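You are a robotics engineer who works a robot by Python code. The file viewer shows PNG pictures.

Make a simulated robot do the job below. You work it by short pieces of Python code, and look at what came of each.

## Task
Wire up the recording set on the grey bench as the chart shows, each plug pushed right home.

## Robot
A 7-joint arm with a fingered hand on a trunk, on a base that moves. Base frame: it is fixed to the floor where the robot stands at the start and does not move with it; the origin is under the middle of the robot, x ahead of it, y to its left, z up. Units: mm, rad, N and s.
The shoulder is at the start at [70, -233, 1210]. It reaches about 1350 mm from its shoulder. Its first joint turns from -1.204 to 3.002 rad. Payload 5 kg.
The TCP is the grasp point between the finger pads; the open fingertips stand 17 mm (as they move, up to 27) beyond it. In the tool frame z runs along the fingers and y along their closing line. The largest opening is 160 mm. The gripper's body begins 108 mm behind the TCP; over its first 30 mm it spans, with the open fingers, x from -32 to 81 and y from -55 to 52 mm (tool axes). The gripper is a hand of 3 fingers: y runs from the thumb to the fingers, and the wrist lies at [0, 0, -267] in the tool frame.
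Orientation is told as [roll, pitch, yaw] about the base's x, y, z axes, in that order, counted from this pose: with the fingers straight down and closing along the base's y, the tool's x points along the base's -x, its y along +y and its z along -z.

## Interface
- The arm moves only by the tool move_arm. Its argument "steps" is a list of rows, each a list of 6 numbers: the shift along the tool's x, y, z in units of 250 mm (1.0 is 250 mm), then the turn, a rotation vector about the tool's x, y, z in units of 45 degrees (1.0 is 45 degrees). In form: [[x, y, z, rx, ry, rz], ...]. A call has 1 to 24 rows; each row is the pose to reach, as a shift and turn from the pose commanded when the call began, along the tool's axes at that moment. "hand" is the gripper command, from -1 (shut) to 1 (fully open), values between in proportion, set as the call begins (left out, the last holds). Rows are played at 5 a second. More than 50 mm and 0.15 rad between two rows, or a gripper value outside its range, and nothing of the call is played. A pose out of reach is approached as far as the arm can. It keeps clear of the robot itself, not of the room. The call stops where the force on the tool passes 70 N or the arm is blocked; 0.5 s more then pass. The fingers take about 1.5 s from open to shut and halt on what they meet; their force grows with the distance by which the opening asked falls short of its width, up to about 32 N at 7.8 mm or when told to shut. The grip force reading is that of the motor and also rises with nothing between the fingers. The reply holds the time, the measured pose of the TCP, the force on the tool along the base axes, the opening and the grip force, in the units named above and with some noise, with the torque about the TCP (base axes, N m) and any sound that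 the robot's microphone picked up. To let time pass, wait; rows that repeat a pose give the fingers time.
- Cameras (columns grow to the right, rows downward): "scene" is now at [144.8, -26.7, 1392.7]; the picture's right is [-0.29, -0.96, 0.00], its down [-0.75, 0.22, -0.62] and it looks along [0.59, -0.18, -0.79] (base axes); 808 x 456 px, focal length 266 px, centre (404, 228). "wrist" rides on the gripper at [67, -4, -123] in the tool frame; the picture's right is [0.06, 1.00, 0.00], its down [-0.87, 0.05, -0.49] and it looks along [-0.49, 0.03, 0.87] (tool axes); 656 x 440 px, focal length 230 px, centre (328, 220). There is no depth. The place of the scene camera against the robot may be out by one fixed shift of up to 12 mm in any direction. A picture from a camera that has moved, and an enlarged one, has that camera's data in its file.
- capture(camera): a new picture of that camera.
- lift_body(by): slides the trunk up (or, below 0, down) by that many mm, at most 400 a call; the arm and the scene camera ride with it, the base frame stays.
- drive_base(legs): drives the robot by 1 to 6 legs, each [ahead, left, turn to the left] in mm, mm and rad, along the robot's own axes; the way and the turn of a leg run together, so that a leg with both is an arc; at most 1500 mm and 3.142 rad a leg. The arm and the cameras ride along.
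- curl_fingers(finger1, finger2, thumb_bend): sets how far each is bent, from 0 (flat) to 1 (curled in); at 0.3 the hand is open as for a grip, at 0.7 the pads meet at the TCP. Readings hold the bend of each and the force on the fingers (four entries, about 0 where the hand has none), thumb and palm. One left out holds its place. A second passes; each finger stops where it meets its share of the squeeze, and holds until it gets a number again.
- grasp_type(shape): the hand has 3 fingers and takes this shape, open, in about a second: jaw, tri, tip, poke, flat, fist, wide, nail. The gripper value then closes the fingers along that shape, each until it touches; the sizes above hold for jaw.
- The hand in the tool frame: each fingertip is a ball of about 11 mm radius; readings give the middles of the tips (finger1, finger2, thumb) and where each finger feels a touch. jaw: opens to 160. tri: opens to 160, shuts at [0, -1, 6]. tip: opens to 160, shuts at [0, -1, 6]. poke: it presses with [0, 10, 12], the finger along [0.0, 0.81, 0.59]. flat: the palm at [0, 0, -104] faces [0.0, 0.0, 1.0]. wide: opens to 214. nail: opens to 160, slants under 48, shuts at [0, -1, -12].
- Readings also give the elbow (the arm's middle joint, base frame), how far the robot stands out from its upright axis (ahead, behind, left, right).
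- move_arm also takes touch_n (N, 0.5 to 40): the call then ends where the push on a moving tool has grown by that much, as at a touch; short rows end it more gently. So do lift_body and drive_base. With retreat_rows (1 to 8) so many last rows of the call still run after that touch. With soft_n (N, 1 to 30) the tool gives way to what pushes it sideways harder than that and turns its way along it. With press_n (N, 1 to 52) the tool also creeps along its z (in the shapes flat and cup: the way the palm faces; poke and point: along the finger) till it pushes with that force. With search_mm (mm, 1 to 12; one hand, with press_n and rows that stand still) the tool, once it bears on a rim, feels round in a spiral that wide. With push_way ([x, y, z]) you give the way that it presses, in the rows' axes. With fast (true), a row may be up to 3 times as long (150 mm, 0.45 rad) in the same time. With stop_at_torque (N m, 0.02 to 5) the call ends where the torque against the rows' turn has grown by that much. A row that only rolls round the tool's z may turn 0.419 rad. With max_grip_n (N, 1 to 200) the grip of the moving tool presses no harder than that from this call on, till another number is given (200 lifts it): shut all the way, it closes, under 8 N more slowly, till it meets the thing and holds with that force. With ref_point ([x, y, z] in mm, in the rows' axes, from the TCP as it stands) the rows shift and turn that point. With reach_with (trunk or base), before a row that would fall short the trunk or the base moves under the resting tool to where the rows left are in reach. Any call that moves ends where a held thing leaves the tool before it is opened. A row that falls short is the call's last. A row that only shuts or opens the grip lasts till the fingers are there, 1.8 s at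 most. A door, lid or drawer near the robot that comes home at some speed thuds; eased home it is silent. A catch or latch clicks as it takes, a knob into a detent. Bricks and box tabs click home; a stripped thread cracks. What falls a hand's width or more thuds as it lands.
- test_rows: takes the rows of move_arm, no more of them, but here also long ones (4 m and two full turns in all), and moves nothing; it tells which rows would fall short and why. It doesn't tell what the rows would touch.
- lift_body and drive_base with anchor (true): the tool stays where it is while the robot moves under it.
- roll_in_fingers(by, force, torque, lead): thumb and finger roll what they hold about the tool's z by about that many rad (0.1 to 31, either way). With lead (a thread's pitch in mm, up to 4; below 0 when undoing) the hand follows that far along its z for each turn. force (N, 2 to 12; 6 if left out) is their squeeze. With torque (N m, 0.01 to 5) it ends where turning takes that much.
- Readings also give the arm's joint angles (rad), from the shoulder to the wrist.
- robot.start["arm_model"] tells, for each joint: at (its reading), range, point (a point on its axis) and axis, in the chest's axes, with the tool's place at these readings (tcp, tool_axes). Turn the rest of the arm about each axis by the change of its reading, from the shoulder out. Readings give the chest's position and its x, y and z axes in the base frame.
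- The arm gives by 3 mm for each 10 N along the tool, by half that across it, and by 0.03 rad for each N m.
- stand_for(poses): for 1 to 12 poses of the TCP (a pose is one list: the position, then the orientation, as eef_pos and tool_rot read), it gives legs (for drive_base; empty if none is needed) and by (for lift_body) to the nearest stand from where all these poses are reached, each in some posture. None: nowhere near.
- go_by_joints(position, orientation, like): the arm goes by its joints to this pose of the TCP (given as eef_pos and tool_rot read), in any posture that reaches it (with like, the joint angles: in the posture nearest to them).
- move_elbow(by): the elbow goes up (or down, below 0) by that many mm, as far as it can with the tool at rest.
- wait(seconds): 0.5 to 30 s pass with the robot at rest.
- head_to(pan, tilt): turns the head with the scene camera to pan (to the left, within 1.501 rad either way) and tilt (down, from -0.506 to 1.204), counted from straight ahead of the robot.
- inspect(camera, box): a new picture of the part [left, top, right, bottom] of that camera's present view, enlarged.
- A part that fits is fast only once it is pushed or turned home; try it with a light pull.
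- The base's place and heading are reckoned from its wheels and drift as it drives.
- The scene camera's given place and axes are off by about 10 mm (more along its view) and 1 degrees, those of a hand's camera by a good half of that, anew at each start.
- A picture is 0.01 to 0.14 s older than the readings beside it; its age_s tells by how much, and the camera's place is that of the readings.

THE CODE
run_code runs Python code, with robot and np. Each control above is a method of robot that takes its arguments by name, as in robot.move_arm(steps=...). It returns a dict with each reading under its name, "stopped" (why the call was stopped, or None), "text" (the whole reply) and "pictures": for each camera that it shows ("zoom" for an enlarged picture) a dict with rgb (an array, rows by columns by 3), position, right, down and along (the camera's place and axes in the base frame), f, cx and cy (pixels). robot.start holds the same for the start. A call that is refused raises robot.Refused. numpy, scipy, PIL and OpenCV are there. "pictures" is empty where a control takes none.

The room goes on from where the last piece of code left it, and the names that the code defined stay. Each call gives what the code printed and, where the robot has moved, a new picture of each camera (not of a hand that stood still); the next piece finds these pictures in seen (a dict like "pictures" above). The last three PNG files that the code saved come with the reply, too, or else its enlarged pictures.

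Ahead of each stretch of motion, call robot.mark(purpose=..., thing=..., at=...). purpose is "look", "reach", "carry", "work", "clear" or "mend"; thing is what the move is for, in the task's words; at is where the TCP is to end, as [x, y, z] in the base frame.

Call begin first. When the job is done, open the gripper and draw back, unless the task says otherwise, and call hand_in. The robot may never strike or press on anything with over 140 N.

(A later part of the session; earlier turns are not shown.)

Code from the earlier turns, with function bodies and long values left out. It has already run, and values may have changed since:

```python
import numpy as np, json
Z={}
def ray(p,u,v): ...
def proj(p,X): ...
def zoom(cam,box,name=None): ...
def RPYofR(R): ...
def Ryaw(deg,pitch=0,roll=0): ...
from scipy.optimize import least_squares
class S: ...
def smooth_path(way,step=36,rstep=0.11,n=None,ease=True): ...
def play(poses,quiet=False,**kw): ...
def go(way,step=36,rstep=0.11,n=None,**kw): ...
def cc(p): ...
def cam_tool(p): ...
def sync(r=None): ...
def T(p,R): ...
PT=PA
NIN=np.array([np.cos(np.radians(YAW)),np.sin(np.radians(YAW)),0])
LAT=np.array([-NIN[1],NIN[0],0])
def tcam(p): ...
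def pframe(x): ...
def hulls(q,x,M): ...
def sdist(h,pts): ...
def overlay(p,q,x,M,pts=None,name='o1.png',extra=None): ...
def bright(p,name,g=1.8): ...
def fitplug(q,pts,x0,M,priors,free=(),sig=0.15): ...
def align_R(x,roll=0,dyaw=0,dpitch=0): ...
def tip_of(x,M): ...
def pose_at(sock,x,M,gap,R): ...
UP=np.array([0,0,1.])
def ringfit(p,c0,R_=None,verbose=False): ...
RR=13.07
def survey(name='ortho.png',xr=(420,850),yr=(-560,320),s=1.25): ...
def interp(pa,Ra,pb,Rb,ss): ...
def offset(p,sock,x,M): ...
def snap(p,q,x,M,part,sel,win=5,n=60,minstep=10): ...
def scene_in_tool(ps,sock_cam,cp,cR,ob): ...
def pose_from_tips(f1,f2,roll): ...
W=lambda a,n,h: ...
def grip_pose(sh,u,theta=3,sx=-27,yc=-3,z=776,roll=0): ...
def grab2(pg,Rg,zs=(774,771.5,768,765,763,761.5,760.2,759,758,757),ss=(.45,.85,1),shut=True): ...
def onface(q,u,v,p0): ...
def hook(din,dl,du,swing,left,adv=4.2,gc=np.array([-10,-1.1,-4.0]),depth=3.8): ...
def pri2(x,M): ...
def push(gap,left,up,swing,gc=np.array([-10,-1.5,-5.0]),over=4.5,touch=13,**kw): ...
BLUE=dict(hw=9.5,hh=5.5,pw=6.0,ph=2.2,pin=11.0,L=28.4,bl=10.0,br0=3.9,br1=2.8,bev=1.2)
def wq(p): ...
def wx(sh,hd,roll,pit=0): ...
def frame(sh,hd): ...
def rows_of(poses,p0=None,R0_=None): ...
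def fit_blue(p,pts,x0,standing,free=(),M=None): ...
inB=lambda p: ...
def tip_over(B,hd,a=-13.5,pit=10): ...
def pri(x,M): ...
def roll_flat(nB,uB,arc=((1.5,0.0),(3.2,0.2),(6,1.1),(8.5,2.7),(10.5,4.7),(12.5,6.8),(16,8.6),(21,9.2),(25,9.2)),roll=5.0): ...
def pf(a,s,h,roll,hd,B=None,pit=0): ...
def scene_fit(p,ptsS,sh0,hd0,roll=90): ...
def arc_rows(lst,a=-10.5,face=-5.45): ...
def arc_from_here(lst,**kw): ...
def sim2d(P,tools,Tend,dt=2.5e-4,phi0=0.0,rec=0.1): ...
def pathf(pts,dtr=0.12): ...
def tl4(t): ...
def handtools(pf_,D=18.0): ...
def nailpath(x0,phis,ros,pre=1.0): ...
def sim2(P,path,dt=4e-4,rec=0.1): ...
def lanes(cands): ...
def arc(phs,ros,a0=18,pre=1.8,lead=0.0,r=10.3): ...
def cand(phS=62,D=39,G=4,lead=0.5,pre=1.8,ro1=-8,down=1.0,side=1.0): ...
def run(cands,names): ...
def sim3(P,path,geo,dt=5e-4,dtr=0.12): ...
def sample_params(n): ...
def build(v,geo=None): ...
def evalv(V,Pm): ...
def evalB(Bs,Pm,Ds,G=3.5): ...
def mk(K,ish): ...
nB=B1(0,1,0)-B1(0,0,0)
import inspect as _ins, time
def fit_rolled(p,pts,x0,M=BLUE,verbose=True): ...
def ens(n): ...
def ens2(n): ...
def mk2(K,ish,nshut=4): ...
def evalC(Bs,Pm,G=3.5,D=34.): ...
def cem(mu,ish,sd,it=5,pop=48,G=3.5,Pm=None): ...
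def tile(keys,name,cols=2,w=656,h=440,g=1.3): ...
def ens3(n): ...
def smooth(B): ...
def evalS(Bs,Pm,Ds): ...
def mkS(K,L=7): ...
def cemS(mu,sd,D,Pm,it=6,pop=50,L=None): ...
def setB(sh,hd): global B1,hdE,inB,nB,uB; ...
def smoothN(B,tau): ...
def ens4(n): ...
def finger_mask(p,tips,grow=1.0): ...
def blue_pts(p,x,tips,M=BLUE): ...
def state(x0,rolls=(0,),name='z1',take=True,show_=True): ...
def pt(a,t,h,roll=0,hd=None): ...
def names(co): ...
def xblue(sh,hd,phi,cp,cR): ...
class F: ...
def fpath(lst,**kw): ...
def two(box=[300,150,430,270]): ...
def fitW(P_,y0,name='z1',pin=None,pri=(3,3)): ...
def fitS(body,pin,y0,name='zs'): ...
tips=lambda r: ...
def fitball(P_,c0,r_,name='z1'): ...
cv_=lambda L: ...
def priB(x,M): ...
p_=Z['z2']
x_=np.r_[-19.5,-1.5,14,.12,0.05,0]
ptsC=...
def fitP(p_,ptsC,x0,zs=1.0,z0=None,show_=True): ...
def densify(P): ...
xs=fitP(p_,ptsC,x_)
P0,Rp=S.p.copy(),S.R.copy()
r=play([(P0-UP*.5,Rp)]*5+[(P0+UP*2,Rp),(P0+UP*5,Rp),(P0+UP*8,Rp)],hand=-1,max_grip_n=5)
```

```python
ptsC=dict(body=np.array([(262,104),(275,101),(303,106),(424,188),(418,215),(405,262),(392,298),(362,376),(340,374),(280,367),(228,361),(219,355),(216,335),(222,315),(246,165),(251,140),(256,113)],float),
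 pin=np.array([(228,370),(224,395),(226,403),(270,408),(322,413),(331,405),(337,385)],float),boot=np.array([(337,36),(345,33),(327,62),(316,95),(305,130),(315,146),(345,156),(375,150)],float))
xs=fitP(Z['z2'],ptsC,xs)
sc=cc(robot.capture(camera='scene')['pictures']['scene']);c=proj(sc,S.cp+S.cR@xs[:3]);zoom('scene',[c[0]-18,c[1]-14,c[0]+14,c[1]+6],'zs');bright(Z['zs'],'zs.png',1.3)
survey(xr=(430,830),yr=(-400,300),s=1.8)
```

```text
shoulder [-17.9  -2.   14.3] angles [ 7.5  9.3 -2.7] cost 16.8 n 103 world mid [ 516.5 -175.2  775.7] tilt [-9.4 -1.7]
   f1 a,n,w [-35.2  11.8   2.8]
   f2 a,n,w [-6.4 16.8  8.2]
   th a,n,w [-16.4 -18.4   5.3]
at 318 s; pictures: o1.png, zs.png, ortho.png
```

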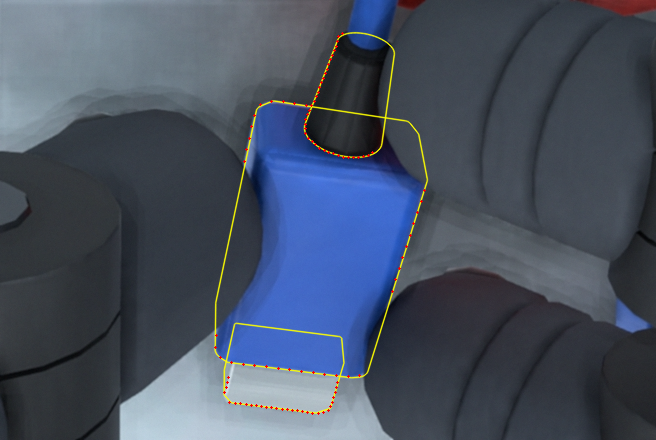

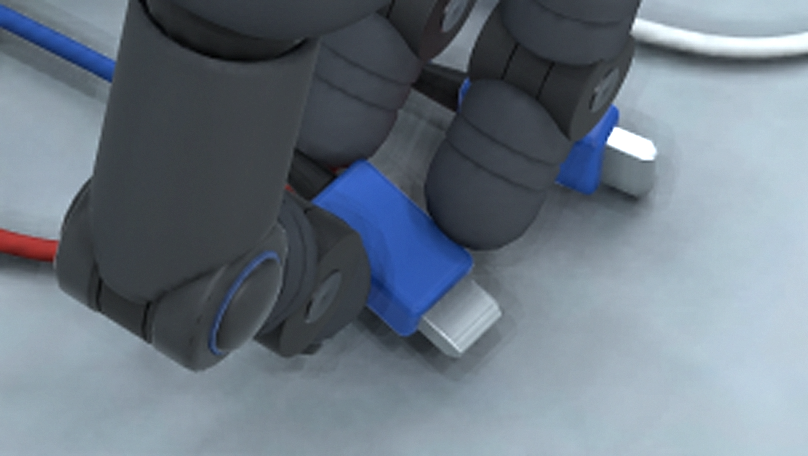

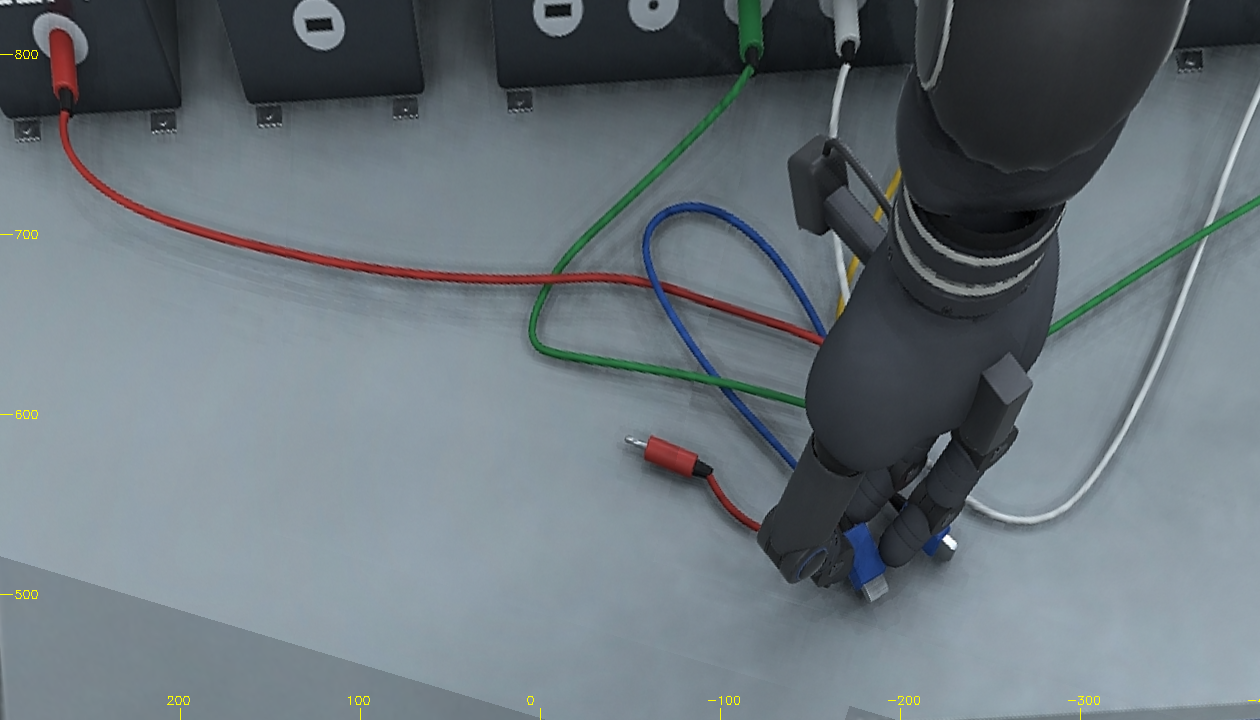

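```python
b2sh=np.array([525.6,-223.5,768.2]);b2u=np.array([np.cos(np.radians(222)),np.sin(np.radians(222)),0]);b2mid=b2sh-13.7*b2u
c_,u,n,w=pframe(xs);midT=c_-14.5*u
S.dp=np.array([-.9,-.3,1.7])
Rg=Ryaw(220,0,0);pg=b2mid-Rg@midT;pg[2]=799.5
P0,Rp=S.p.copy(),S.R.copy();pe,Re=T(pg,Rg)
robot.mark(purpose='carry',thing='blue lead plug',at=[float(v) for v in pe])
way=[(P0+UP*6,Rp),(P0+UP*11+(pe-P0)*[.12,.12,0],Rp)]+[(np.r_[a[:2],pe[2]+d],b) for (a,b),d in zip(interp(P0,Rp,pe,Re,(.35,.62,.87,1)),(1,1.5,.7,0))]
r=play(way)
print(sync(),S.dp);zoom('wrist',[306,165,372,255],'z2');bright(Z['z2'],'z2.png',2.0)
sc=cc(robot.capture(camera='scene')['pictures']['scene']);c=proj(sc,b2mid);zoom('scene',[c[0]-14,c[1]-12,c[0]+18,c[1]+8],'zs');bright(Z['zs'],'zs.png',1.3)
```

```text
stopped: None
t=319.1; eef_pos=[537.7, -211.5, 801.0]; tool_rot=[-0.004, 0.001, -2.445]; wrist_force=[-0.3, 1.0, -0.1]; ft_torque=[0.01, 0.02, -0.01]; width=11.6; gripper_force=3.4; finger forces=[1.8, 1.7, 0.0, 0.1, 3.4, 0.1]; fingertips=[[14.7, 14.3, 6.5], [-15.0, 15.7, 6.0], [-0.4, -18.0, 5.6]]; joint angles=[1.944, 0.74, -2.18, 2.342, -1.133, -0.042, -2.327]; elbow=[482.1, -587.6, 1346.0]
cmd [ 537.8 -212.4  801.2] [  -0.42    0.27 -140.  ] meas-cmd [-0.1  0.9 -0.2] [-0.28  0.04 -0.09]
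EXTRA ['touch: [[12.8, 6.7, 8.3], [-13.3, 7.1, 9.0], [-1.6, -8.0, 7.0]]', "joints allow a turn about the tool's z of: [5.236, -0.698]"]
(array([ 537.9, -210.2,  798.9]), array([-1.4000e-01,  3.0000e-02, -1.4029e+02])) [-0.12182776 -2.17820572  2.25041254]
at 319 s; pictures: scene, wrist, z2.png, zs.png
```

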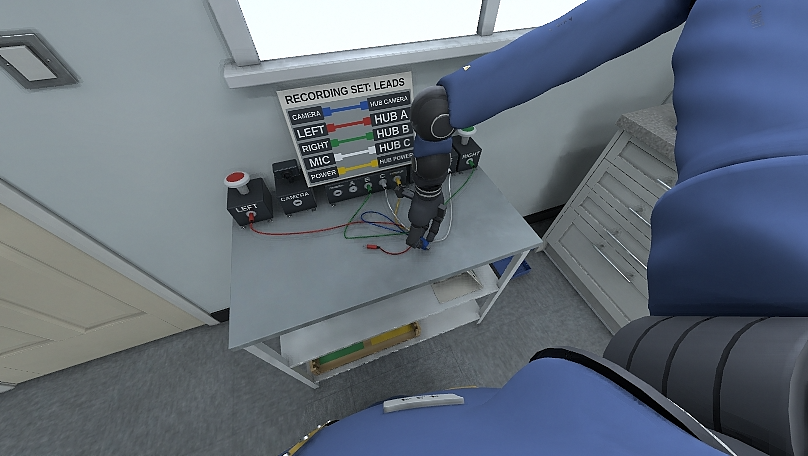

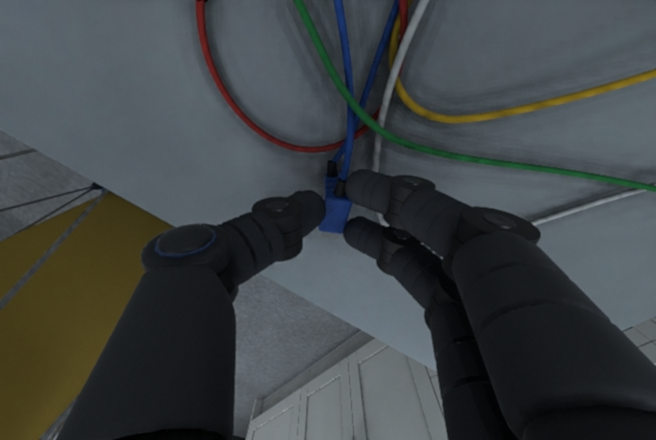

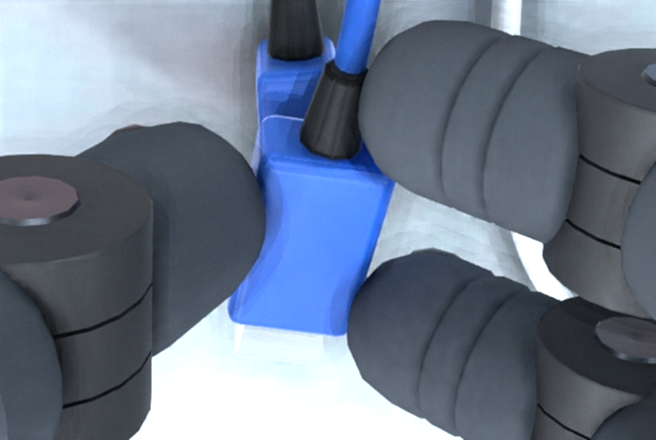

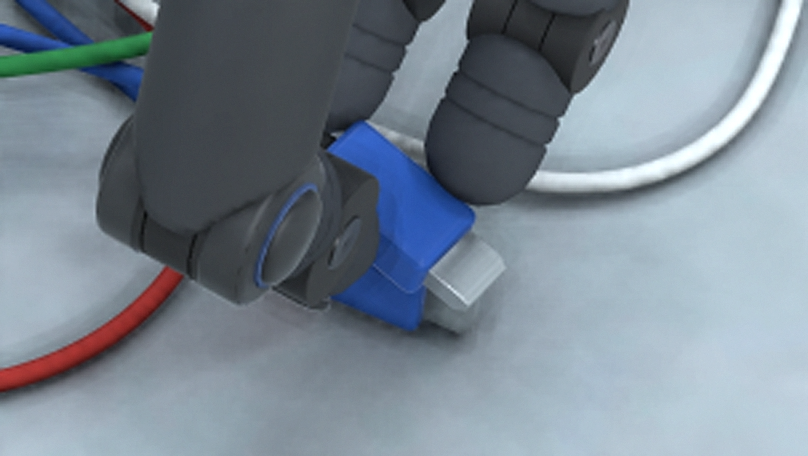

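```python
p_=Z['z2'];cp,cR=cam_tool(p_);q=tcam(p_)
pts2=dict(body=np.array([(258,52),(257,80),(258,108),(263,42),(328,38),(334,45),(335,57)],float),boot=np.array([(271,5),(269,30),(268,50),(280,59),(300,61),(322,52),(320,25),(317,5)],float))
def pri(x,M):
    c,u,n,w=pframe(x);uw=cR@u;return [((cp+cR@c)[2]-768.3)/.4,uw[2]/.01,(cR@w)[2]/.01,(np.degrees(np.arctan2(uw[1],uw[0]))%360-222)/3]
xb,_,c=fitplug(q,pts2,xblue(b2sh,222,0,cp,cR),BLUE,pri);overlay(p_,q,xb,BLUE,pts2);cb_,ub,_,_=pframe(xb)
c_,u,n,w=pframe(xs);print('b2 shoulder tool',cb_.round(1),np.degrees(xb[3:]).round(1),'mid',(cb_-13.7*ub).round(1),'held mid',(c_-14.5*u).round(1),c,'world',(cp+cR@cb_).round(1))
```

```text
b2 shoulder tool [-14.4   0.7  30.8] [-6.5 -0.9 90. ] mid [-0.7 -0.9 31.1] held mid [-3.7 -0.1 12. ] 5.341405538739096 world [ 527.3 -219.8  768.1]
at 319 s; pictures: o1.png
```

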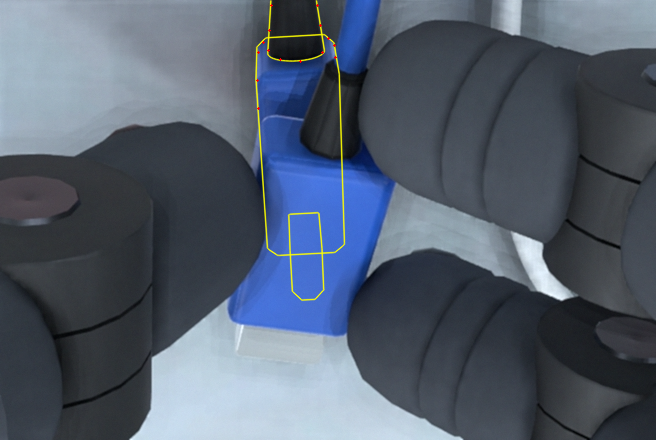

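```python
P0,Rp=S.p.copy(),S.R.copy()
way=[(P0+Rp@np.array(v,float),Rp) for v in [(1.5,-.6,1.5),(2.5,-.8,3),(2.8,-.8,5),(3.4,-.8,7),(4.4,-.7,8.8),(5.5,-.5,10.5),(6.6,-.4,12)]]
robot.mark(purpose='work',thing='blue lead plug',at=[float(v) for v in way[-1][0]])
r=play(way,touch_n=11)
print(sync(),S.dp);zoom('wrist',[316,172,358,244],'z2');bright(Z['z2'],'z2.png',1.8)
sc=cc(robot.capture(camera='scene')['pictures']['scene']);c=proj(sc,b2mid);zoom('scene',[c[0]-14,c[1]-12,c[0]+18,c[1]+8],'zs');bright(Z['zs'],'zs.png',1.3)
```

```text
stopped: None
t=321.0; eef_pos=[544.5, -206.9, 788.8]; tool_rot=[-0.002, 0.001, -2.445]; wrist_force=[1.0, -0.6, 1.5]; ft_torque=[0.0, -0.02, -0.02]; width=11.1; gripper_force=3.4; finger forces=[0.7, 1.4, 0.0, 0.0, 2.8, 0.1]; fingertips=[[15.7, 13.2, 5.7], [-14.6, 14.4, 6.4], [0.5, -16.4, 4.1]]; joint angles=[1.93, 0.723, -2.192, 2.323, -1.115, -0.054, -2.332]; elbow=[493.1, -579.9, 1342.0]
cmd [ 542.6 -207.7  789.2] [  -0.42    0.27 -140.  ] meas-cmd [ 1.9  0.8 -0.4] [-0.37 -0.03 -0.09]
EXTRA ['touch: [[15.4, 3.9, 5.4], [-13.5, 7.4, 6.2], [-1.8, -9.2, 4.0]]', "joints allow a turn about the tool's z of: [5.236, -0.698]"]
(array([ 542.3, -207.7,  787.3]), array([-9.0000e-02, -9.0000e-02, -1.4025e+02])) [ 0.25143639 -0.05111889  1.94873923]
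at 321 s; pictures: scene, wrist, z2.png, zs.png
```

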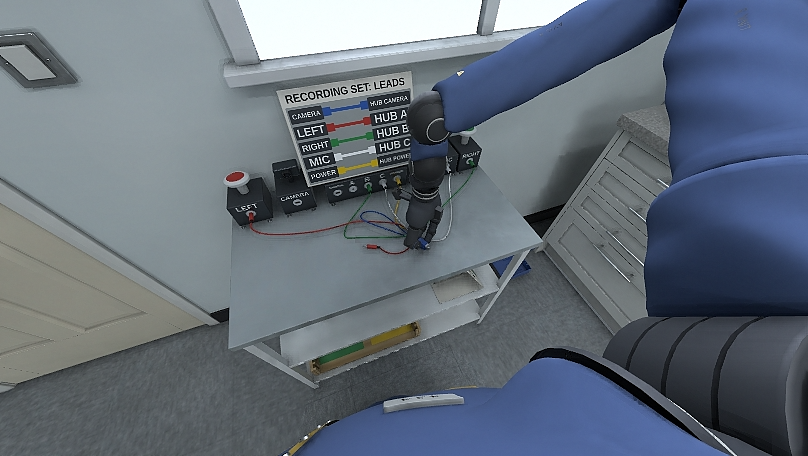

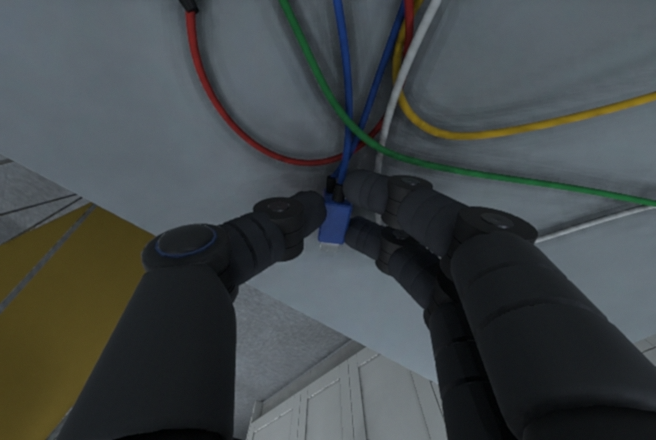

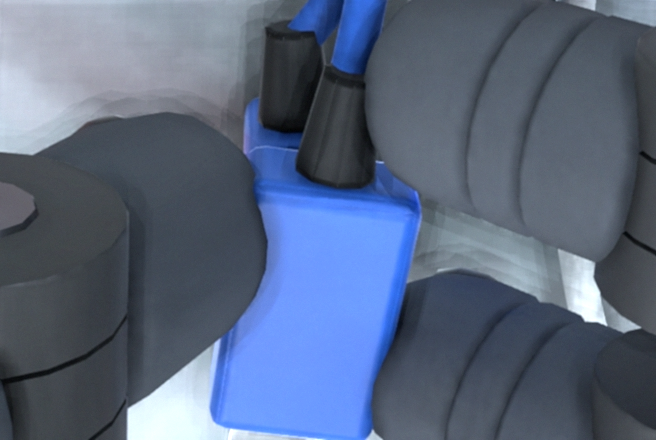

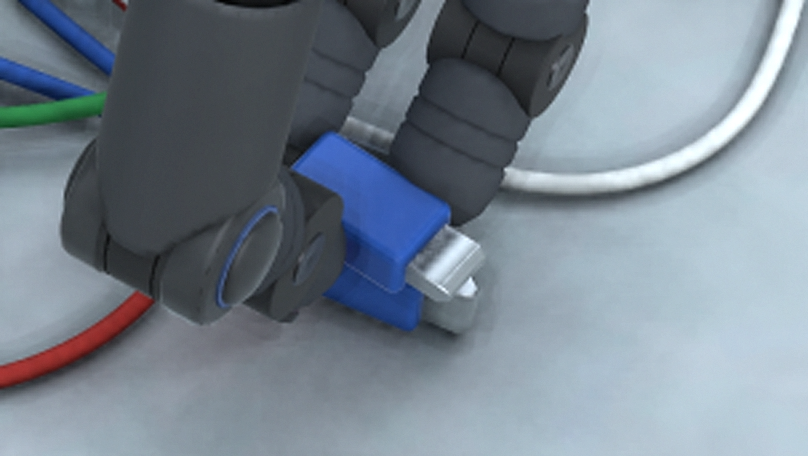

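```python
BOX=[310,178,366,258]
zoom('wrist',BOX,'z2');bright(Z['z2'],'z2.png',1.5)
```

```text
at 321 s; pictures: z2.png
```

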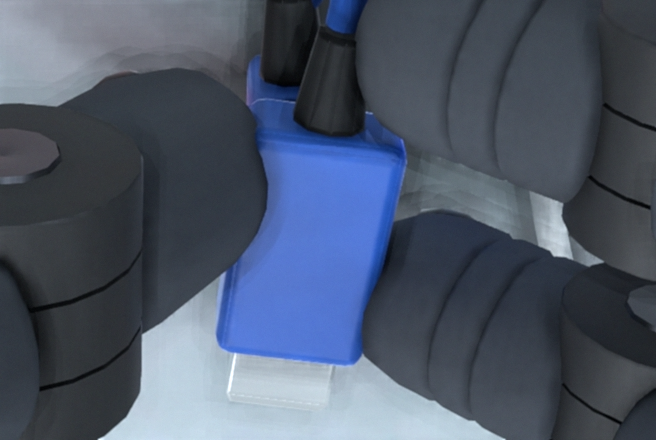

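```python
ptsC=dict(body=np.array([(254,101),(270,99),(292,101),(404,143),(405,165),(398,200),(391,235),(363,350),(355,364),(335,364),(280,357),(228,351),(218,342),(217,320),(220,285)],float),
 pin=np.array([(232,360),(228,385),(229,402),(270,406),(322,409),(330,395),(333,372)],float),boot=np.array([(319,28),(310,60),(300,95),(294,118),(305,131),(335,137),(360,131)],float))
xs=fitP(Z['z2'],ptsC,np.r_[-24,-2,6,.1,0,0])
x2=fitP(Z['z2'],ptsC,np.r_[-24,-2,6,.1,0,0],z0=5.8,zs=.3)
```

```text
shoulder [-20.1  -2.    4.2] angles [ 5.4 -1.6 -1.4] cost 13.0 n 78 world mid [ 537.1 -211.1  782.8] tilt [ 1.7 -1.5]
   f1 a,n,w [-37.1  11.8  -0.2]
   f2 a,n,w [-7.1 15.9 -1.6]
   th a,n,w [-19.1 -16.3   0.2]
shoulder [-20.3  -2.    4.6] angles [ 5.5 -2.  -1.6] cost 17.2 n 78 world mid [ 536.9 -211.2  782.3] tilt [ 2.1 -1.7]
   f1 a,n,w [-37.3  11.7   0.5]
   f2 a,n,w [-7.3 15.8 -1.1]
   th a,n,w [-19.4 -16.3   0.7]
at 321 s; pictures: o1.png
```

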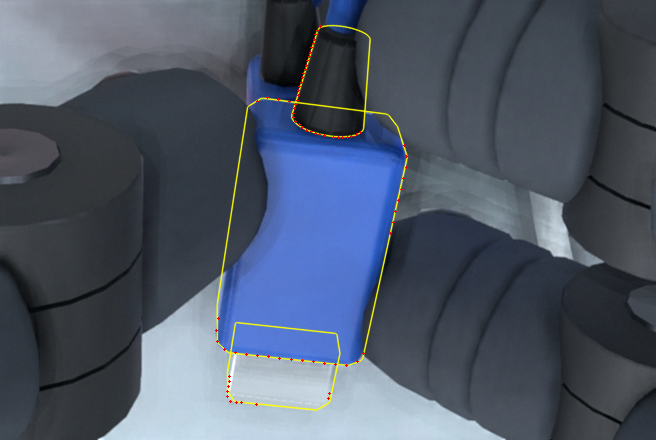

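```python
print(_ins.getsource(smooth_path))
S.thing='blue lead plug';xb1=xs.copy()
Rin=align_R(xb1);print(np.degrees(RPYofR(Rin)).round(1));pin_,_=pose_at(PT['CAM'],xb1,BLUE,14,Rin);print(pin_.round(1))
from scipy.interpolate import CubicSpline
def curve(K,n,ease=True):
    K=np.array(K,float);d=np.r_[0,np.cumsum(np.hypot(np.linalg.norm(np.diff(K[:,:3],axis=0),axis=1),np.diff(K[:,3])*1.5))]
    from scipy.interpolate import PchipInterpolator
    cs=PchipInterpolator(d,K);return cs(np.linspace(0,d[-1],n+1)[1:])
K=[[*S.p,220],[S.p[0],S.p[1]+3,803,216],[546,-180,817,195],[562,-115,824,155],[600,-30,824,105],[660,60,816,50],[715,102,812,18],[*pin_+[0,0,1.7],9]]
PATH=curve(K,30);print(np.abs(np.diff(PATH,axis=0)).max(0))
robot.mark(purpose='carry',thing=S.thing,at=[float(v) for v in pin_])
r=play([(k[:3],Ryaw(k[3])) for k in PATH[:17]],max_grip_n=7)
```

```text
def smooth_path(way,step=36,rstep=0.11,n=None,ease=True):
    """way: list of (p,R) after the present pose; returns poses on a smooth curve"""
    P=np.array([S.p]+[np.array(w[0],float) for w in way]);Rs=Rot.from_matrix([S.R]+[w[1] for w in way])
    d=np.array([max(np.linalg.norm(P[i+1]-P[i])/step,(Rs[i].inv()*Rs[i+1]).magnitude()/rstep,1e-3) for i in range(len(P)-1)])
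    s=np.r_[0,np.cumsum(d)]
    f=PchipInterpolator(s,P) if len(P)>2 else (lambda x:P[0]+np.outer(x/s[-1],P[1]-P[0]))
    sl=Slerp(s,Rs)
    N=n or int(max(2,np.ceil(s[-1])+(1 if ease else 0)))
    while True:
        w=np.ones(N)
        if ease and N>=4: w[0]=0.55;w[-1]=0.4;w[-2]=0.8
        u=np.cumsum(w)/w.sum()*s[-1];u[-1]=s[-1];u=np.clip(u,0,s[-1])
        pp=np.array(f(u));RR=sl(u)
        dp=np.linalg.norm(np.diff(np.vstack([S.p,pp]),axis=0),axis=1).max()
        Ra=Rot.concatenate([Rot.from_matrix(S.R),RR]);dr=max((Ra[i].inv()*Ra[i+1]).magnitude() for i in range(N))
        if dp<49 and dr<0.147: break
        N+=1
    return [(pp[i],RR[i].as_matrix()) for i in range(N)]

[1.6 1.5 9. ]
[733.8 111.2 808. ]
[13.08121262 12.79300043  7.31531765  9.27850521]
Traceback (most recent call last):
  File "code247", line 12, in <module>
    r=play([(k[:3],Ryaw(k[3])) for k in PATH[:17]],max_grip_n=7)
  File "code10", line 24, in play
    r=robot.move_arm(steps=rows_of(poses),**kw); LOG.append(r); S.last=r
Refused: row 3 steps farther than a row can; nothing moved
at 321 s; pictures: scene, wrist
```

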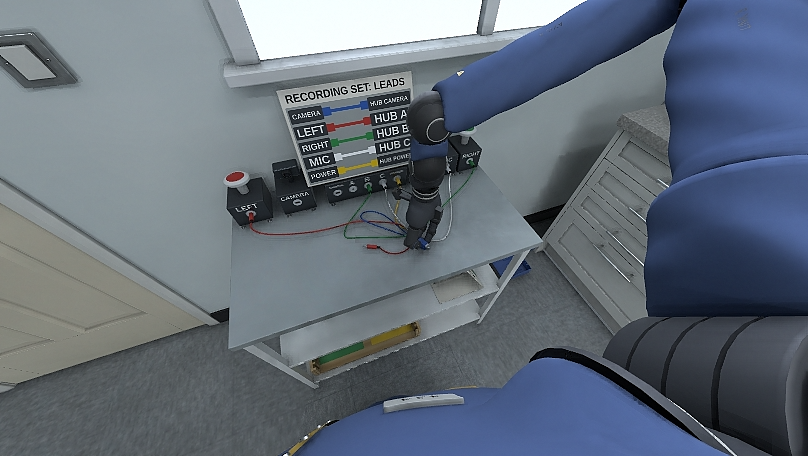

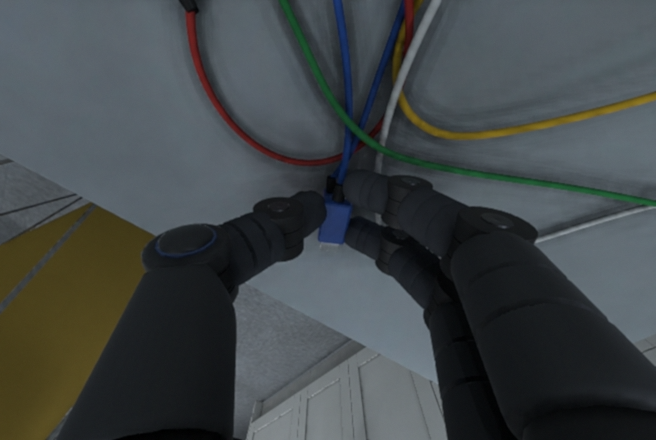

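```python
pw=cc(robot.capture(camera='wrist')['pictures']['wrist']);zs_=zoom('scene',[330,170,490,260]);qs=cc(zs_);g=zs_['rgb'].astype(float);gr=g[...,1]-(g[...,0]+g[...,2])/2
for e in [(284,5),(300,42),(325,92),(372,146),(450,170),(540,187),(640,201)]:
    o_,d_=ray(pw,*e);best=[]
    for h_ in np.arange(0,45,1.):
        P_=o_+d_*(760+h_-o_[2])/d_[2];u_,v_=proj(qs,P_)
        if 0<=u_<g.shape[1] and 0<=v_<g.shape[0]: best.append((gr[int(v_),int(u_)],h_,P_.round(0)))
    b=max(best,key=lambda t:t[0]);print(e,round(b[0]),b[1],b[2])
```

```text
(284, 5) 54 7.0 [ 596. -124.  767.]
(300, 42) 54 9.0 [ 590. -138.  769.]
(325, 92) 54 11.0 [ 583. -161.  771.]
(372, 146) 1 2.0 [ 582. -201.  762.]
(450, 170) 1 24.0 [ 602. -235.  784.]
(540, 187) 1 0.0 [ 640. -304.  760.]
(640, 201) 69 12.0 [ 675. -348.  772.]
at 321 s; pictures: 771_zoom.png
```

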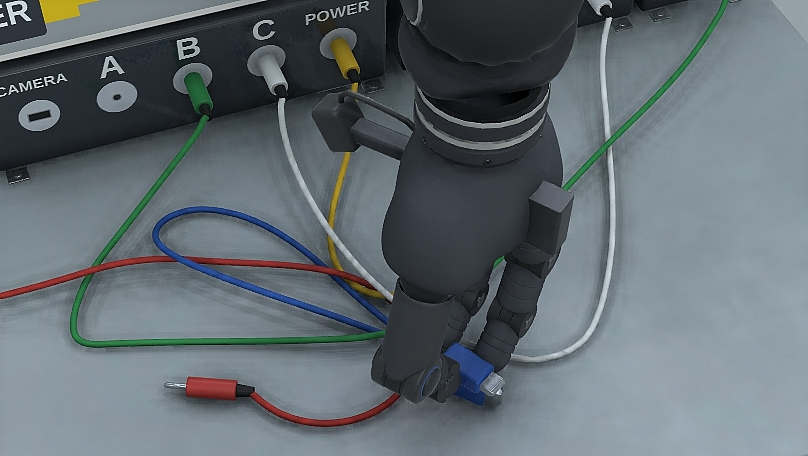

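```python
K=[([S.p[0],S.p[1]+2,803],217),([546,-180,817],195),([560,-115,824],155),([592,-35,825],108)]
robot.mark(purpose='carry',thing=S.thing,at=[float(v) for v in pin_])
r=go([(k,Ryaw(y_)) for k,y_ in K],rstep=.125,max_grip_n=7)
```

```text
stopped: None
t=324.9; eef_pos=[593.2, -35.4, 823.6]; tool_rot=[0.003, 0.007, 1.888]; wrist_force=[0.4, 1.0, -0.5]; ft_torque=[0.01, 0.01, 0.02]; width=10.5; gripper_force=4.3; finger forces=[1.0, 2.3, 0.0, 0.0, 4.1, 0.0]; fingertips=[[14.8, 13.5, 5.7], [-14.6, 14.4, 6.4], [0.1, -15.6, 4.1]]; joint angles=[1.866, 0.41, -1.983, 2.145, -1.194, 0.072, -0.194]; elbow=[580.8, -425.5, 1345.1]
cmd [592. -35. 825.] [  0.   0. 108.] meas-cmd [ 1.2 -0.4 -1.4] [-0.43  0.04  0.17]
EXTRA ['touch: [[14.9, 3.4, 7.5], [-14.8, 7.3, 6.7], [-1.1, -7.5, 3.9]]', "joints allow a turn about the tool's z of: [3.142, -2.793]"]
at 325 s; pictures: scene, wrist
```

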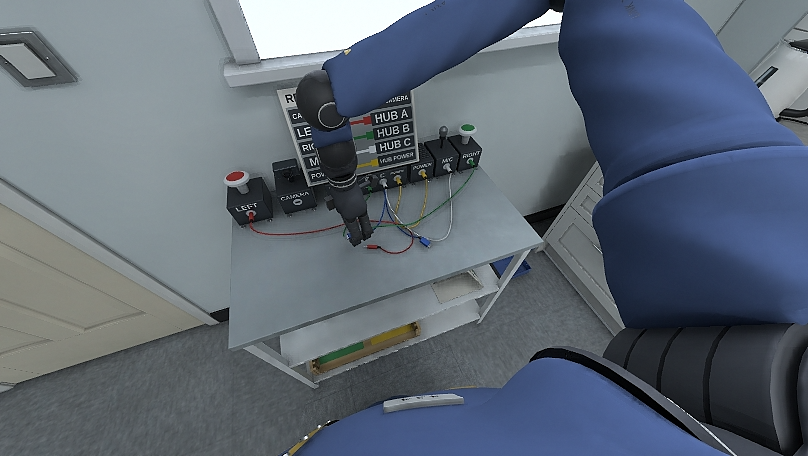

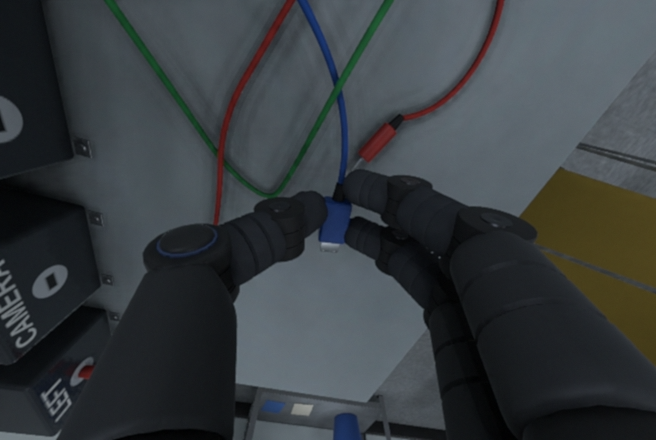

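```python
def heights(pix,col,box=[290,170,470,275]):
    pw=cc(robot.capture(camera='wrist')['pictures']['wrist']);zs_=zoom('scene',box,'zs');qs=cc(zs_);g=zs_['rgb'].astype(float);out=[]
    for e,cl in zip(pix,col):
        i='rgb'.index(cl);gr=g[...,i]-(g.sum(2)-g[...,i])/2;o_,d_=ray(pw,*e);best=[]
        for h_ in np.arange(0,70,1.):
            P_=o_+d_*(760+h_-o_[2])/d_[2];u_,v_=proj(qs,P_)
            if 0<=u_<g.shape[1] and 0<=v_<g.shape[0]: best.append((gr[int(v_),int(u_)],h_,P_.round(0)))
        b=max(best,key=lambda t:t[0]);print(cl,e,round(b[0]),b[1],b[2])
heights([(375,25),(340,85),(300,160),(270,194),(240,180),(160,75),(250,62),(222,140),(320,35),(343,120)],'ggggggrrbb')
```

```text
g (375, 25) 59 42.0 [ 610. -125.  802.]
g (340, 85) 58 40.0 [616. -96. 800.]
g (300, 160) 2 46.0 [624. -53. 806.]
g (270, 194) 4 0.0 [639.  -3. 760.]
g (240, 180) 54 4.0 [664.  -8. 764.]
g (160, 75) 0 38.0 [706. -66. 798.]
r (250, 62) 91 4.0 [673. -88. 764.]
r (222, 140) -2 29.0 [673. -42. 789.]
b (320, 35) 93 40.0 [ 633. -112.  800.]
b (343, 120) 16 21.0 [606. -80. 781.]
at 325 s; pictures: zs.png
```

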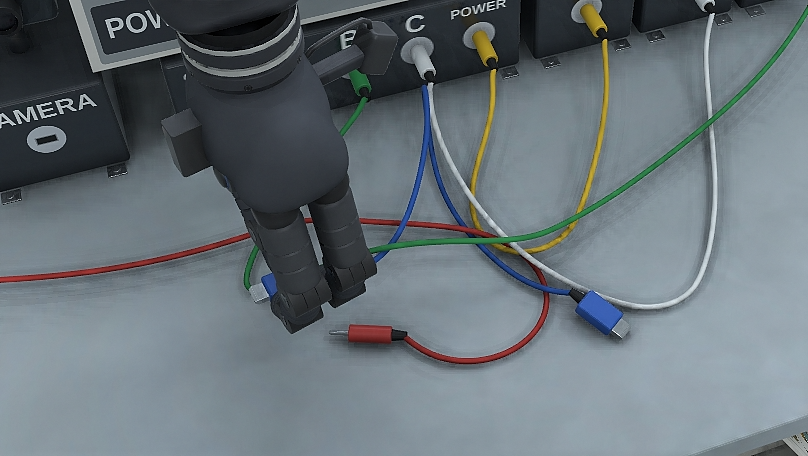

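```python
S.dp=np.array([-.8,-.2,1.6]);S.dR=np.eye(3)
pe,Re=T(pin_,Rin)
r=go([([625,25,824],Ryaw(76)),([675,80,818],Ryaw(40)),([712,106,812],Ryaw(17)),(pe,Re)],rstep=.125)
print(sync());zoom('wrist',BOX,'z2');bright(Z['z2'],'z2.png',1.5)
```

```text
stopped: None
t=328.4; eef_pos=[732.5, 111.8, 806.9]; tool_rot=[0.024, 0.025, 0.161]; wrist_force=[0.1, -0.8, 0.1]; ft_torque=[0.01, -0.01, -0.02]; width=7.4; gripper_force=4.6; finger forces=[1.6, 2.5, 0.0, 0.0, 4.6, 0.0]; fingertips=[[14.1, 11.7, 6.5], [-15.7, 15.7, 6.1], [0.1, -15.6, 4.1]]; joint angles=[1.777, 0.15, -1.944, 1.642, -1.199, 0.206, 1.328]; elbow=[621.2, -282.3, 1309.0]
cmd [733.  111.  809.6] [1.57 1.48 8.97] meas-cmd [-0.5  0.8 -2.7] [-0.19 -0.08  0.26]
EXTRA ['touch: [[15.6, 4.5, 6.8], [-15.0, 7.4, 6.5], [-1.1, -8.1, 4.8]]', "joints allow a turn about the tool's z of: [1.745, -4.538]"]
(array([734.3, 111.8, 808.3]), array([1.38, 1.35, 9.16]))
at 328 s; pictures: scene, wrist, z2.png
```

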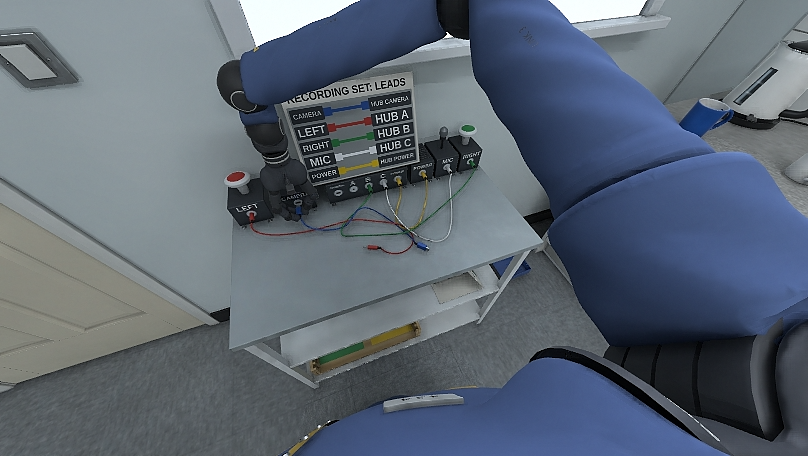

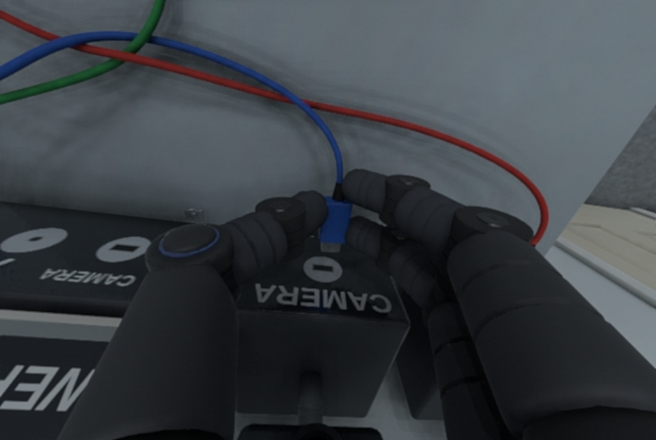

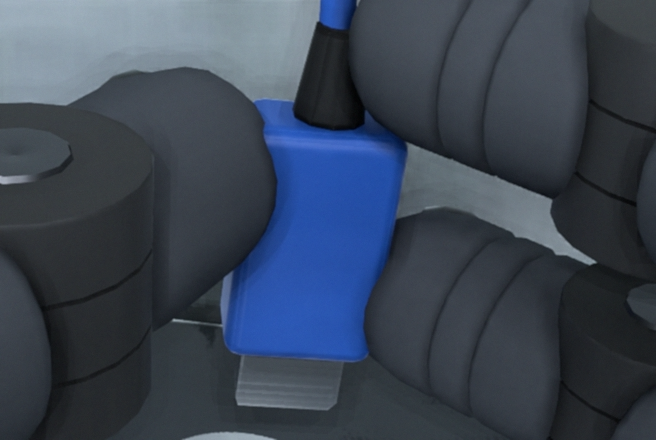

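```python
ptsC=dict(body=np.array([(256,101),(270,100),(292,101),(406,143),(406,165),(400,195),(394,225),(368,348),(360,361),(335,360),(280,356),(236,353),(225,345),(222,320),(223,285)],float),
 pin=np.array([(240,362),(236,385),(237,405),(275,408),(326,411),(337,400),(341,372)],float),boot=np.array([(317,24),(309,55),(300,90),(294,112),(305,125),(335,131),(360,125)],float))
xs=fitP(Z['z2'],ptsC,xb1)
HB=[290,195,380,295]
zoom('wrist',HB,'h1');bright(Z['h1'],'h1.png',1.5)
sc=cc(robot.capture(camera='scene')['pictures']['scene']);c=proj(sc,PT['CAM']);zoom('scene',[c[0]-9,c[1]-6,c[0]+11,c[1]+16],'h1s');bright(Z['h1s'],'h1s.png',1.4)
sk,d=offset(Z['h1'],'CAM' and PT['CAM'],xs,BLUE) if False else (None,None)
print(RR)
```

```text
shoulder [-20.5  -1.4   4.7] angles [ 4.4 -4.8 -4.4] cost 9.8 n 101 world mid [740.7 112.6 802.3] tilt [ 3.3 -3.1]
   f1 a,n,w [-35.5  10.3   1.9]
   f2 a,n,w [-6.2 16.7  0.4]
   th a,n,w [-19.3 -15.8   1. ]
13.07
at 328 s; pictures: o1.png, h1.png, h1s.png
```

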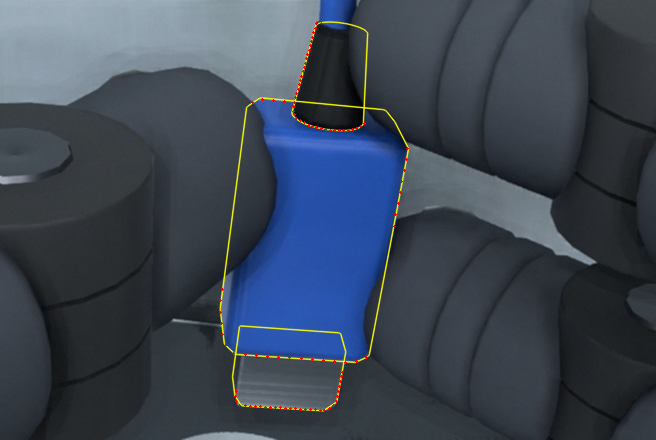

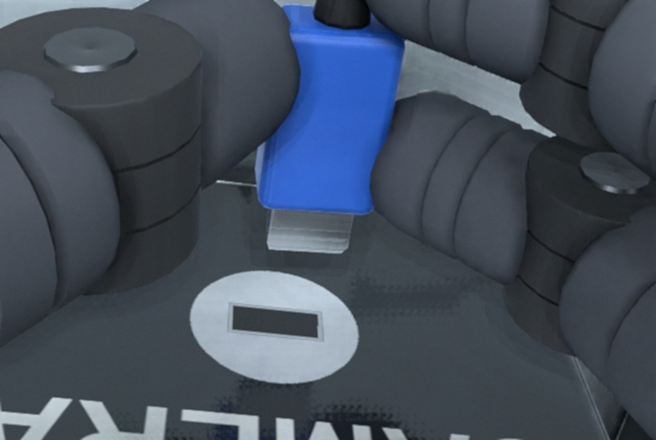

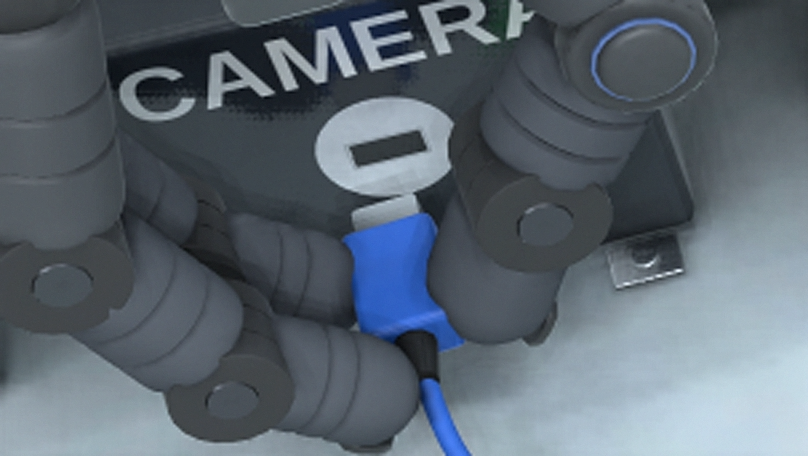

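```python
def joint(xs,sock,ptsW,ptsS,holeS,pw=None,zprior=None):
    sk=ringfit(Z['h1'],PT[sock],verbose=True);cp,cR=cam_tool(Z['h1']);qs=scene_in_tool(Z['h1s'],sk,cp,cR,holeS);pw=pw or Z['z2'];qw=tcam(pw)
    def f(x):
        o=[]
        for q_,pts in ((qw,ptsW),(qs,ptsS)):
            hs=hulls(q_,x,BLUE);d=np.linalg.norm(x[:3]-q_['position'])/q_['f'];o+=[sdist(hs[k],P_)*d/(.15 if q_ is qw else .25) for k,P_ in pts.items()]
        return np.concatenate(o)
    sc_=np.array([1,1,1,.03,.03,.03]);s=least_squares(lambda d:f(xs+(d-100)*sc_),np.full(6,100.),diff_step=3e-4,loss='soft_l1');x=xs+(s.x-100)*sc_
    overlay(pw,qw,x,BLUE,ptsW);overlay(Z['h1s'],qs,x,BLUE,ptsS,name='o2.png');report(x,sk,cp,cR);print('cost',round(s.cost,1));return x,sk
def report(x,sk,cp,cR):
    c_,u,n,w=pframe(x);d=sk-(cp+cR@tip_of(x,BLUE));u=cR@u;n=cR@n
    print('shoulder',x[:3].round(1),np.degrees(x[3:]).round(1),'| slot - tip: in, left, up',np.array([d@NIN,d@LAT,d[2]]).round(2),'axis left, up, left side up (deg)',np.degrees([u@LAT,u[2],n[2]]).round(1))
def snapped(p_,q_,x,pts,win=4,near=5):
    out={}
    for k in pts:
        s_=np.array(snap(p_,q_,x,BLUE,k,[(0,0,1e4,1e4)],win=win,n=70));d=np.min(np.linalg.norm(s_[:,None]-densify(pts[k])[None],axis=2),axis=1);out[k]=s_[d<near]
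    return out
ptsS=dict(body=np.array([(343,237),(380,224),(425,213),(434,222),(436,238),(355,310),(365,335),(385,341),(447,348),(463,345),(457,332)],float),pin=np.array([(355,228),(353,213),(360,207),(385,201),(410,195),(416,200),(420,211)],float),boot=np.array([(404,358),(415,376),(438,378),(438,352)],float))
ptsW=snapped(Z['z2'],tcam(Z['z2']),xs,ptsC)
xj,sk=joint(xs,'CAM',ptsW,ptsS,(388.5,148))
cp,cR=cam_tool(Z['h1']);report(xs,sk,cp,cR);qh=cc(Z['h1'])
for e in [(233,306),(318,315),(319,338),(232,329),(229,301),(323,311),(324,343),(226,333)]:
    o_,d_=ray(qh,*e);P_=o_+d_*((sk-o_)@NIN)/(d_@NIN)-sk;print(np.round([P_@LAT,P_[2]],2),end=' ')
```

```text
ring pts 90 inliers 90 rms 0.048
shoulder [-20.2  -1.4   4.4] [ 4.3 -4.4 -3.9] | slot - tip: in, left, up [14.74 -2.32  0.06] axis left, up, left side up (deg) [ 1.2  2.9 -2.6]
cost 53.8
shoulder [-20.5  -1.4   4.7] [ 4.4 -4.8 -4.4] | slot - tip: in, left, up [14.52 -2.34  0.32] axis left, up, left side up (deg) [ 1.1  3.3 -3.1]
[-6.61 -3.1 ] [ 6.92 -3.01] [6.8  2.42] [-6.63  2.34] [-7.28 -4.22] [ 7.78 -4.12] [7.53 3.45] [-7.52  3.38]
at 328 s; pictures: o1.png, o2.png
```

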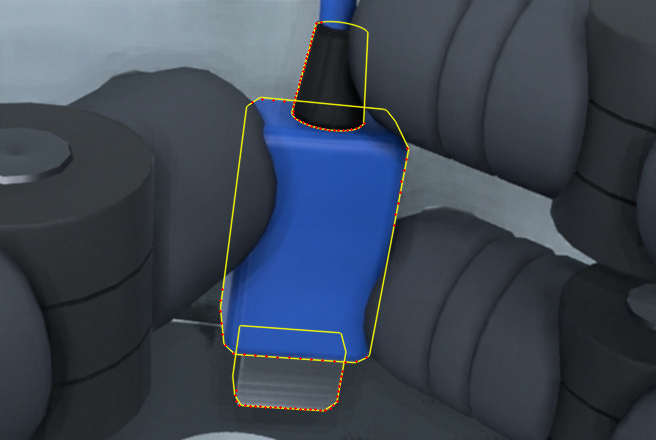

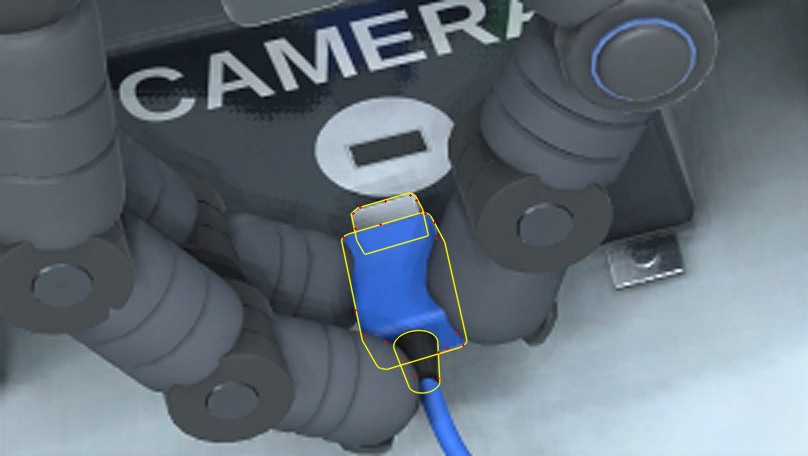

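```python
xs=(xs+xj)/2;S.dp=S.p-cp;S.dR=S.R@cR.T
Rin=align_R(xs);Pz=lambda g:T(*pose_at(sk,xs,BLUE,g,Rin))
p5=Pz(5);way=interp(S.p,S.R,*p5,(.4,.8,1))+[Pz(g) for g in (3,1.5,0,-1.5,-3,-4.2,-5.2)]
robot.mark(purpose='work',thing=S.thing,at=[float(v) for v in Pz(-8.8)[0]])
r=play(way,touch_n=3.5)
zoom('wrist',HB,'h1');bright(Z['h1'],'h1.png',1.5)
sc=cc(robot.capture(camera='scene')['pictures']['scene']);c=proj(sc,PT['CAM']);zoom('scene',[c[0]-9,c[1]-6,c[0]+11,c[1]+14],'h1s');bright(Z['h1s'],'h1s.png',1.4)
```

```text
stopped: stopped in row 9: the force on the tool changed by as much as was asked; the commanded pose now lies on the row's line, as far along as the tool got
t=330.6; eef_pos=[748.6, 111.2, 809.3]; tool_rot=[0.075, 0.076, 0.139]; wrist_force=[-1.6, -0.4, 0.7]; ft_torque=[0.02, -0.01, -0.01]; width=7.3; gripper_force=6.4; finger forces=[1.9, 3.4, 0.1, 0.1, 5.9, 0.0]; fingertips=[[14.1, 11.7, 6.5], [-15.7, 15.7, 6.1], [0.1, -15.6, 4.1]]; joint angles=[1.758, 0.168, -1.932, 1.576, -1.19, 0.272, 1.279]; elbow=[621.0, -291.3, 1298.2]
cmd [748.6 111.2 809.3] [4.3  4.35 7.96] meas-cmd [0. 0. 0.] [0. 0. 0.]
EXTRA ['touch: [[12.2, 4.6, 8.4], [-15.1, 7.5, 6.2], [-1.5, -7.5, 4.9]]', "joints allow a turn about the tool's z of: [1.745, -4.538]", "stopped in row 9: the force on the tool changed by as much as was asked; the commanded pose now lies on the row's line, as far along as the tool got"]
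at 331 s; pictures: scene, wrist, h1.png, h1s.png
```

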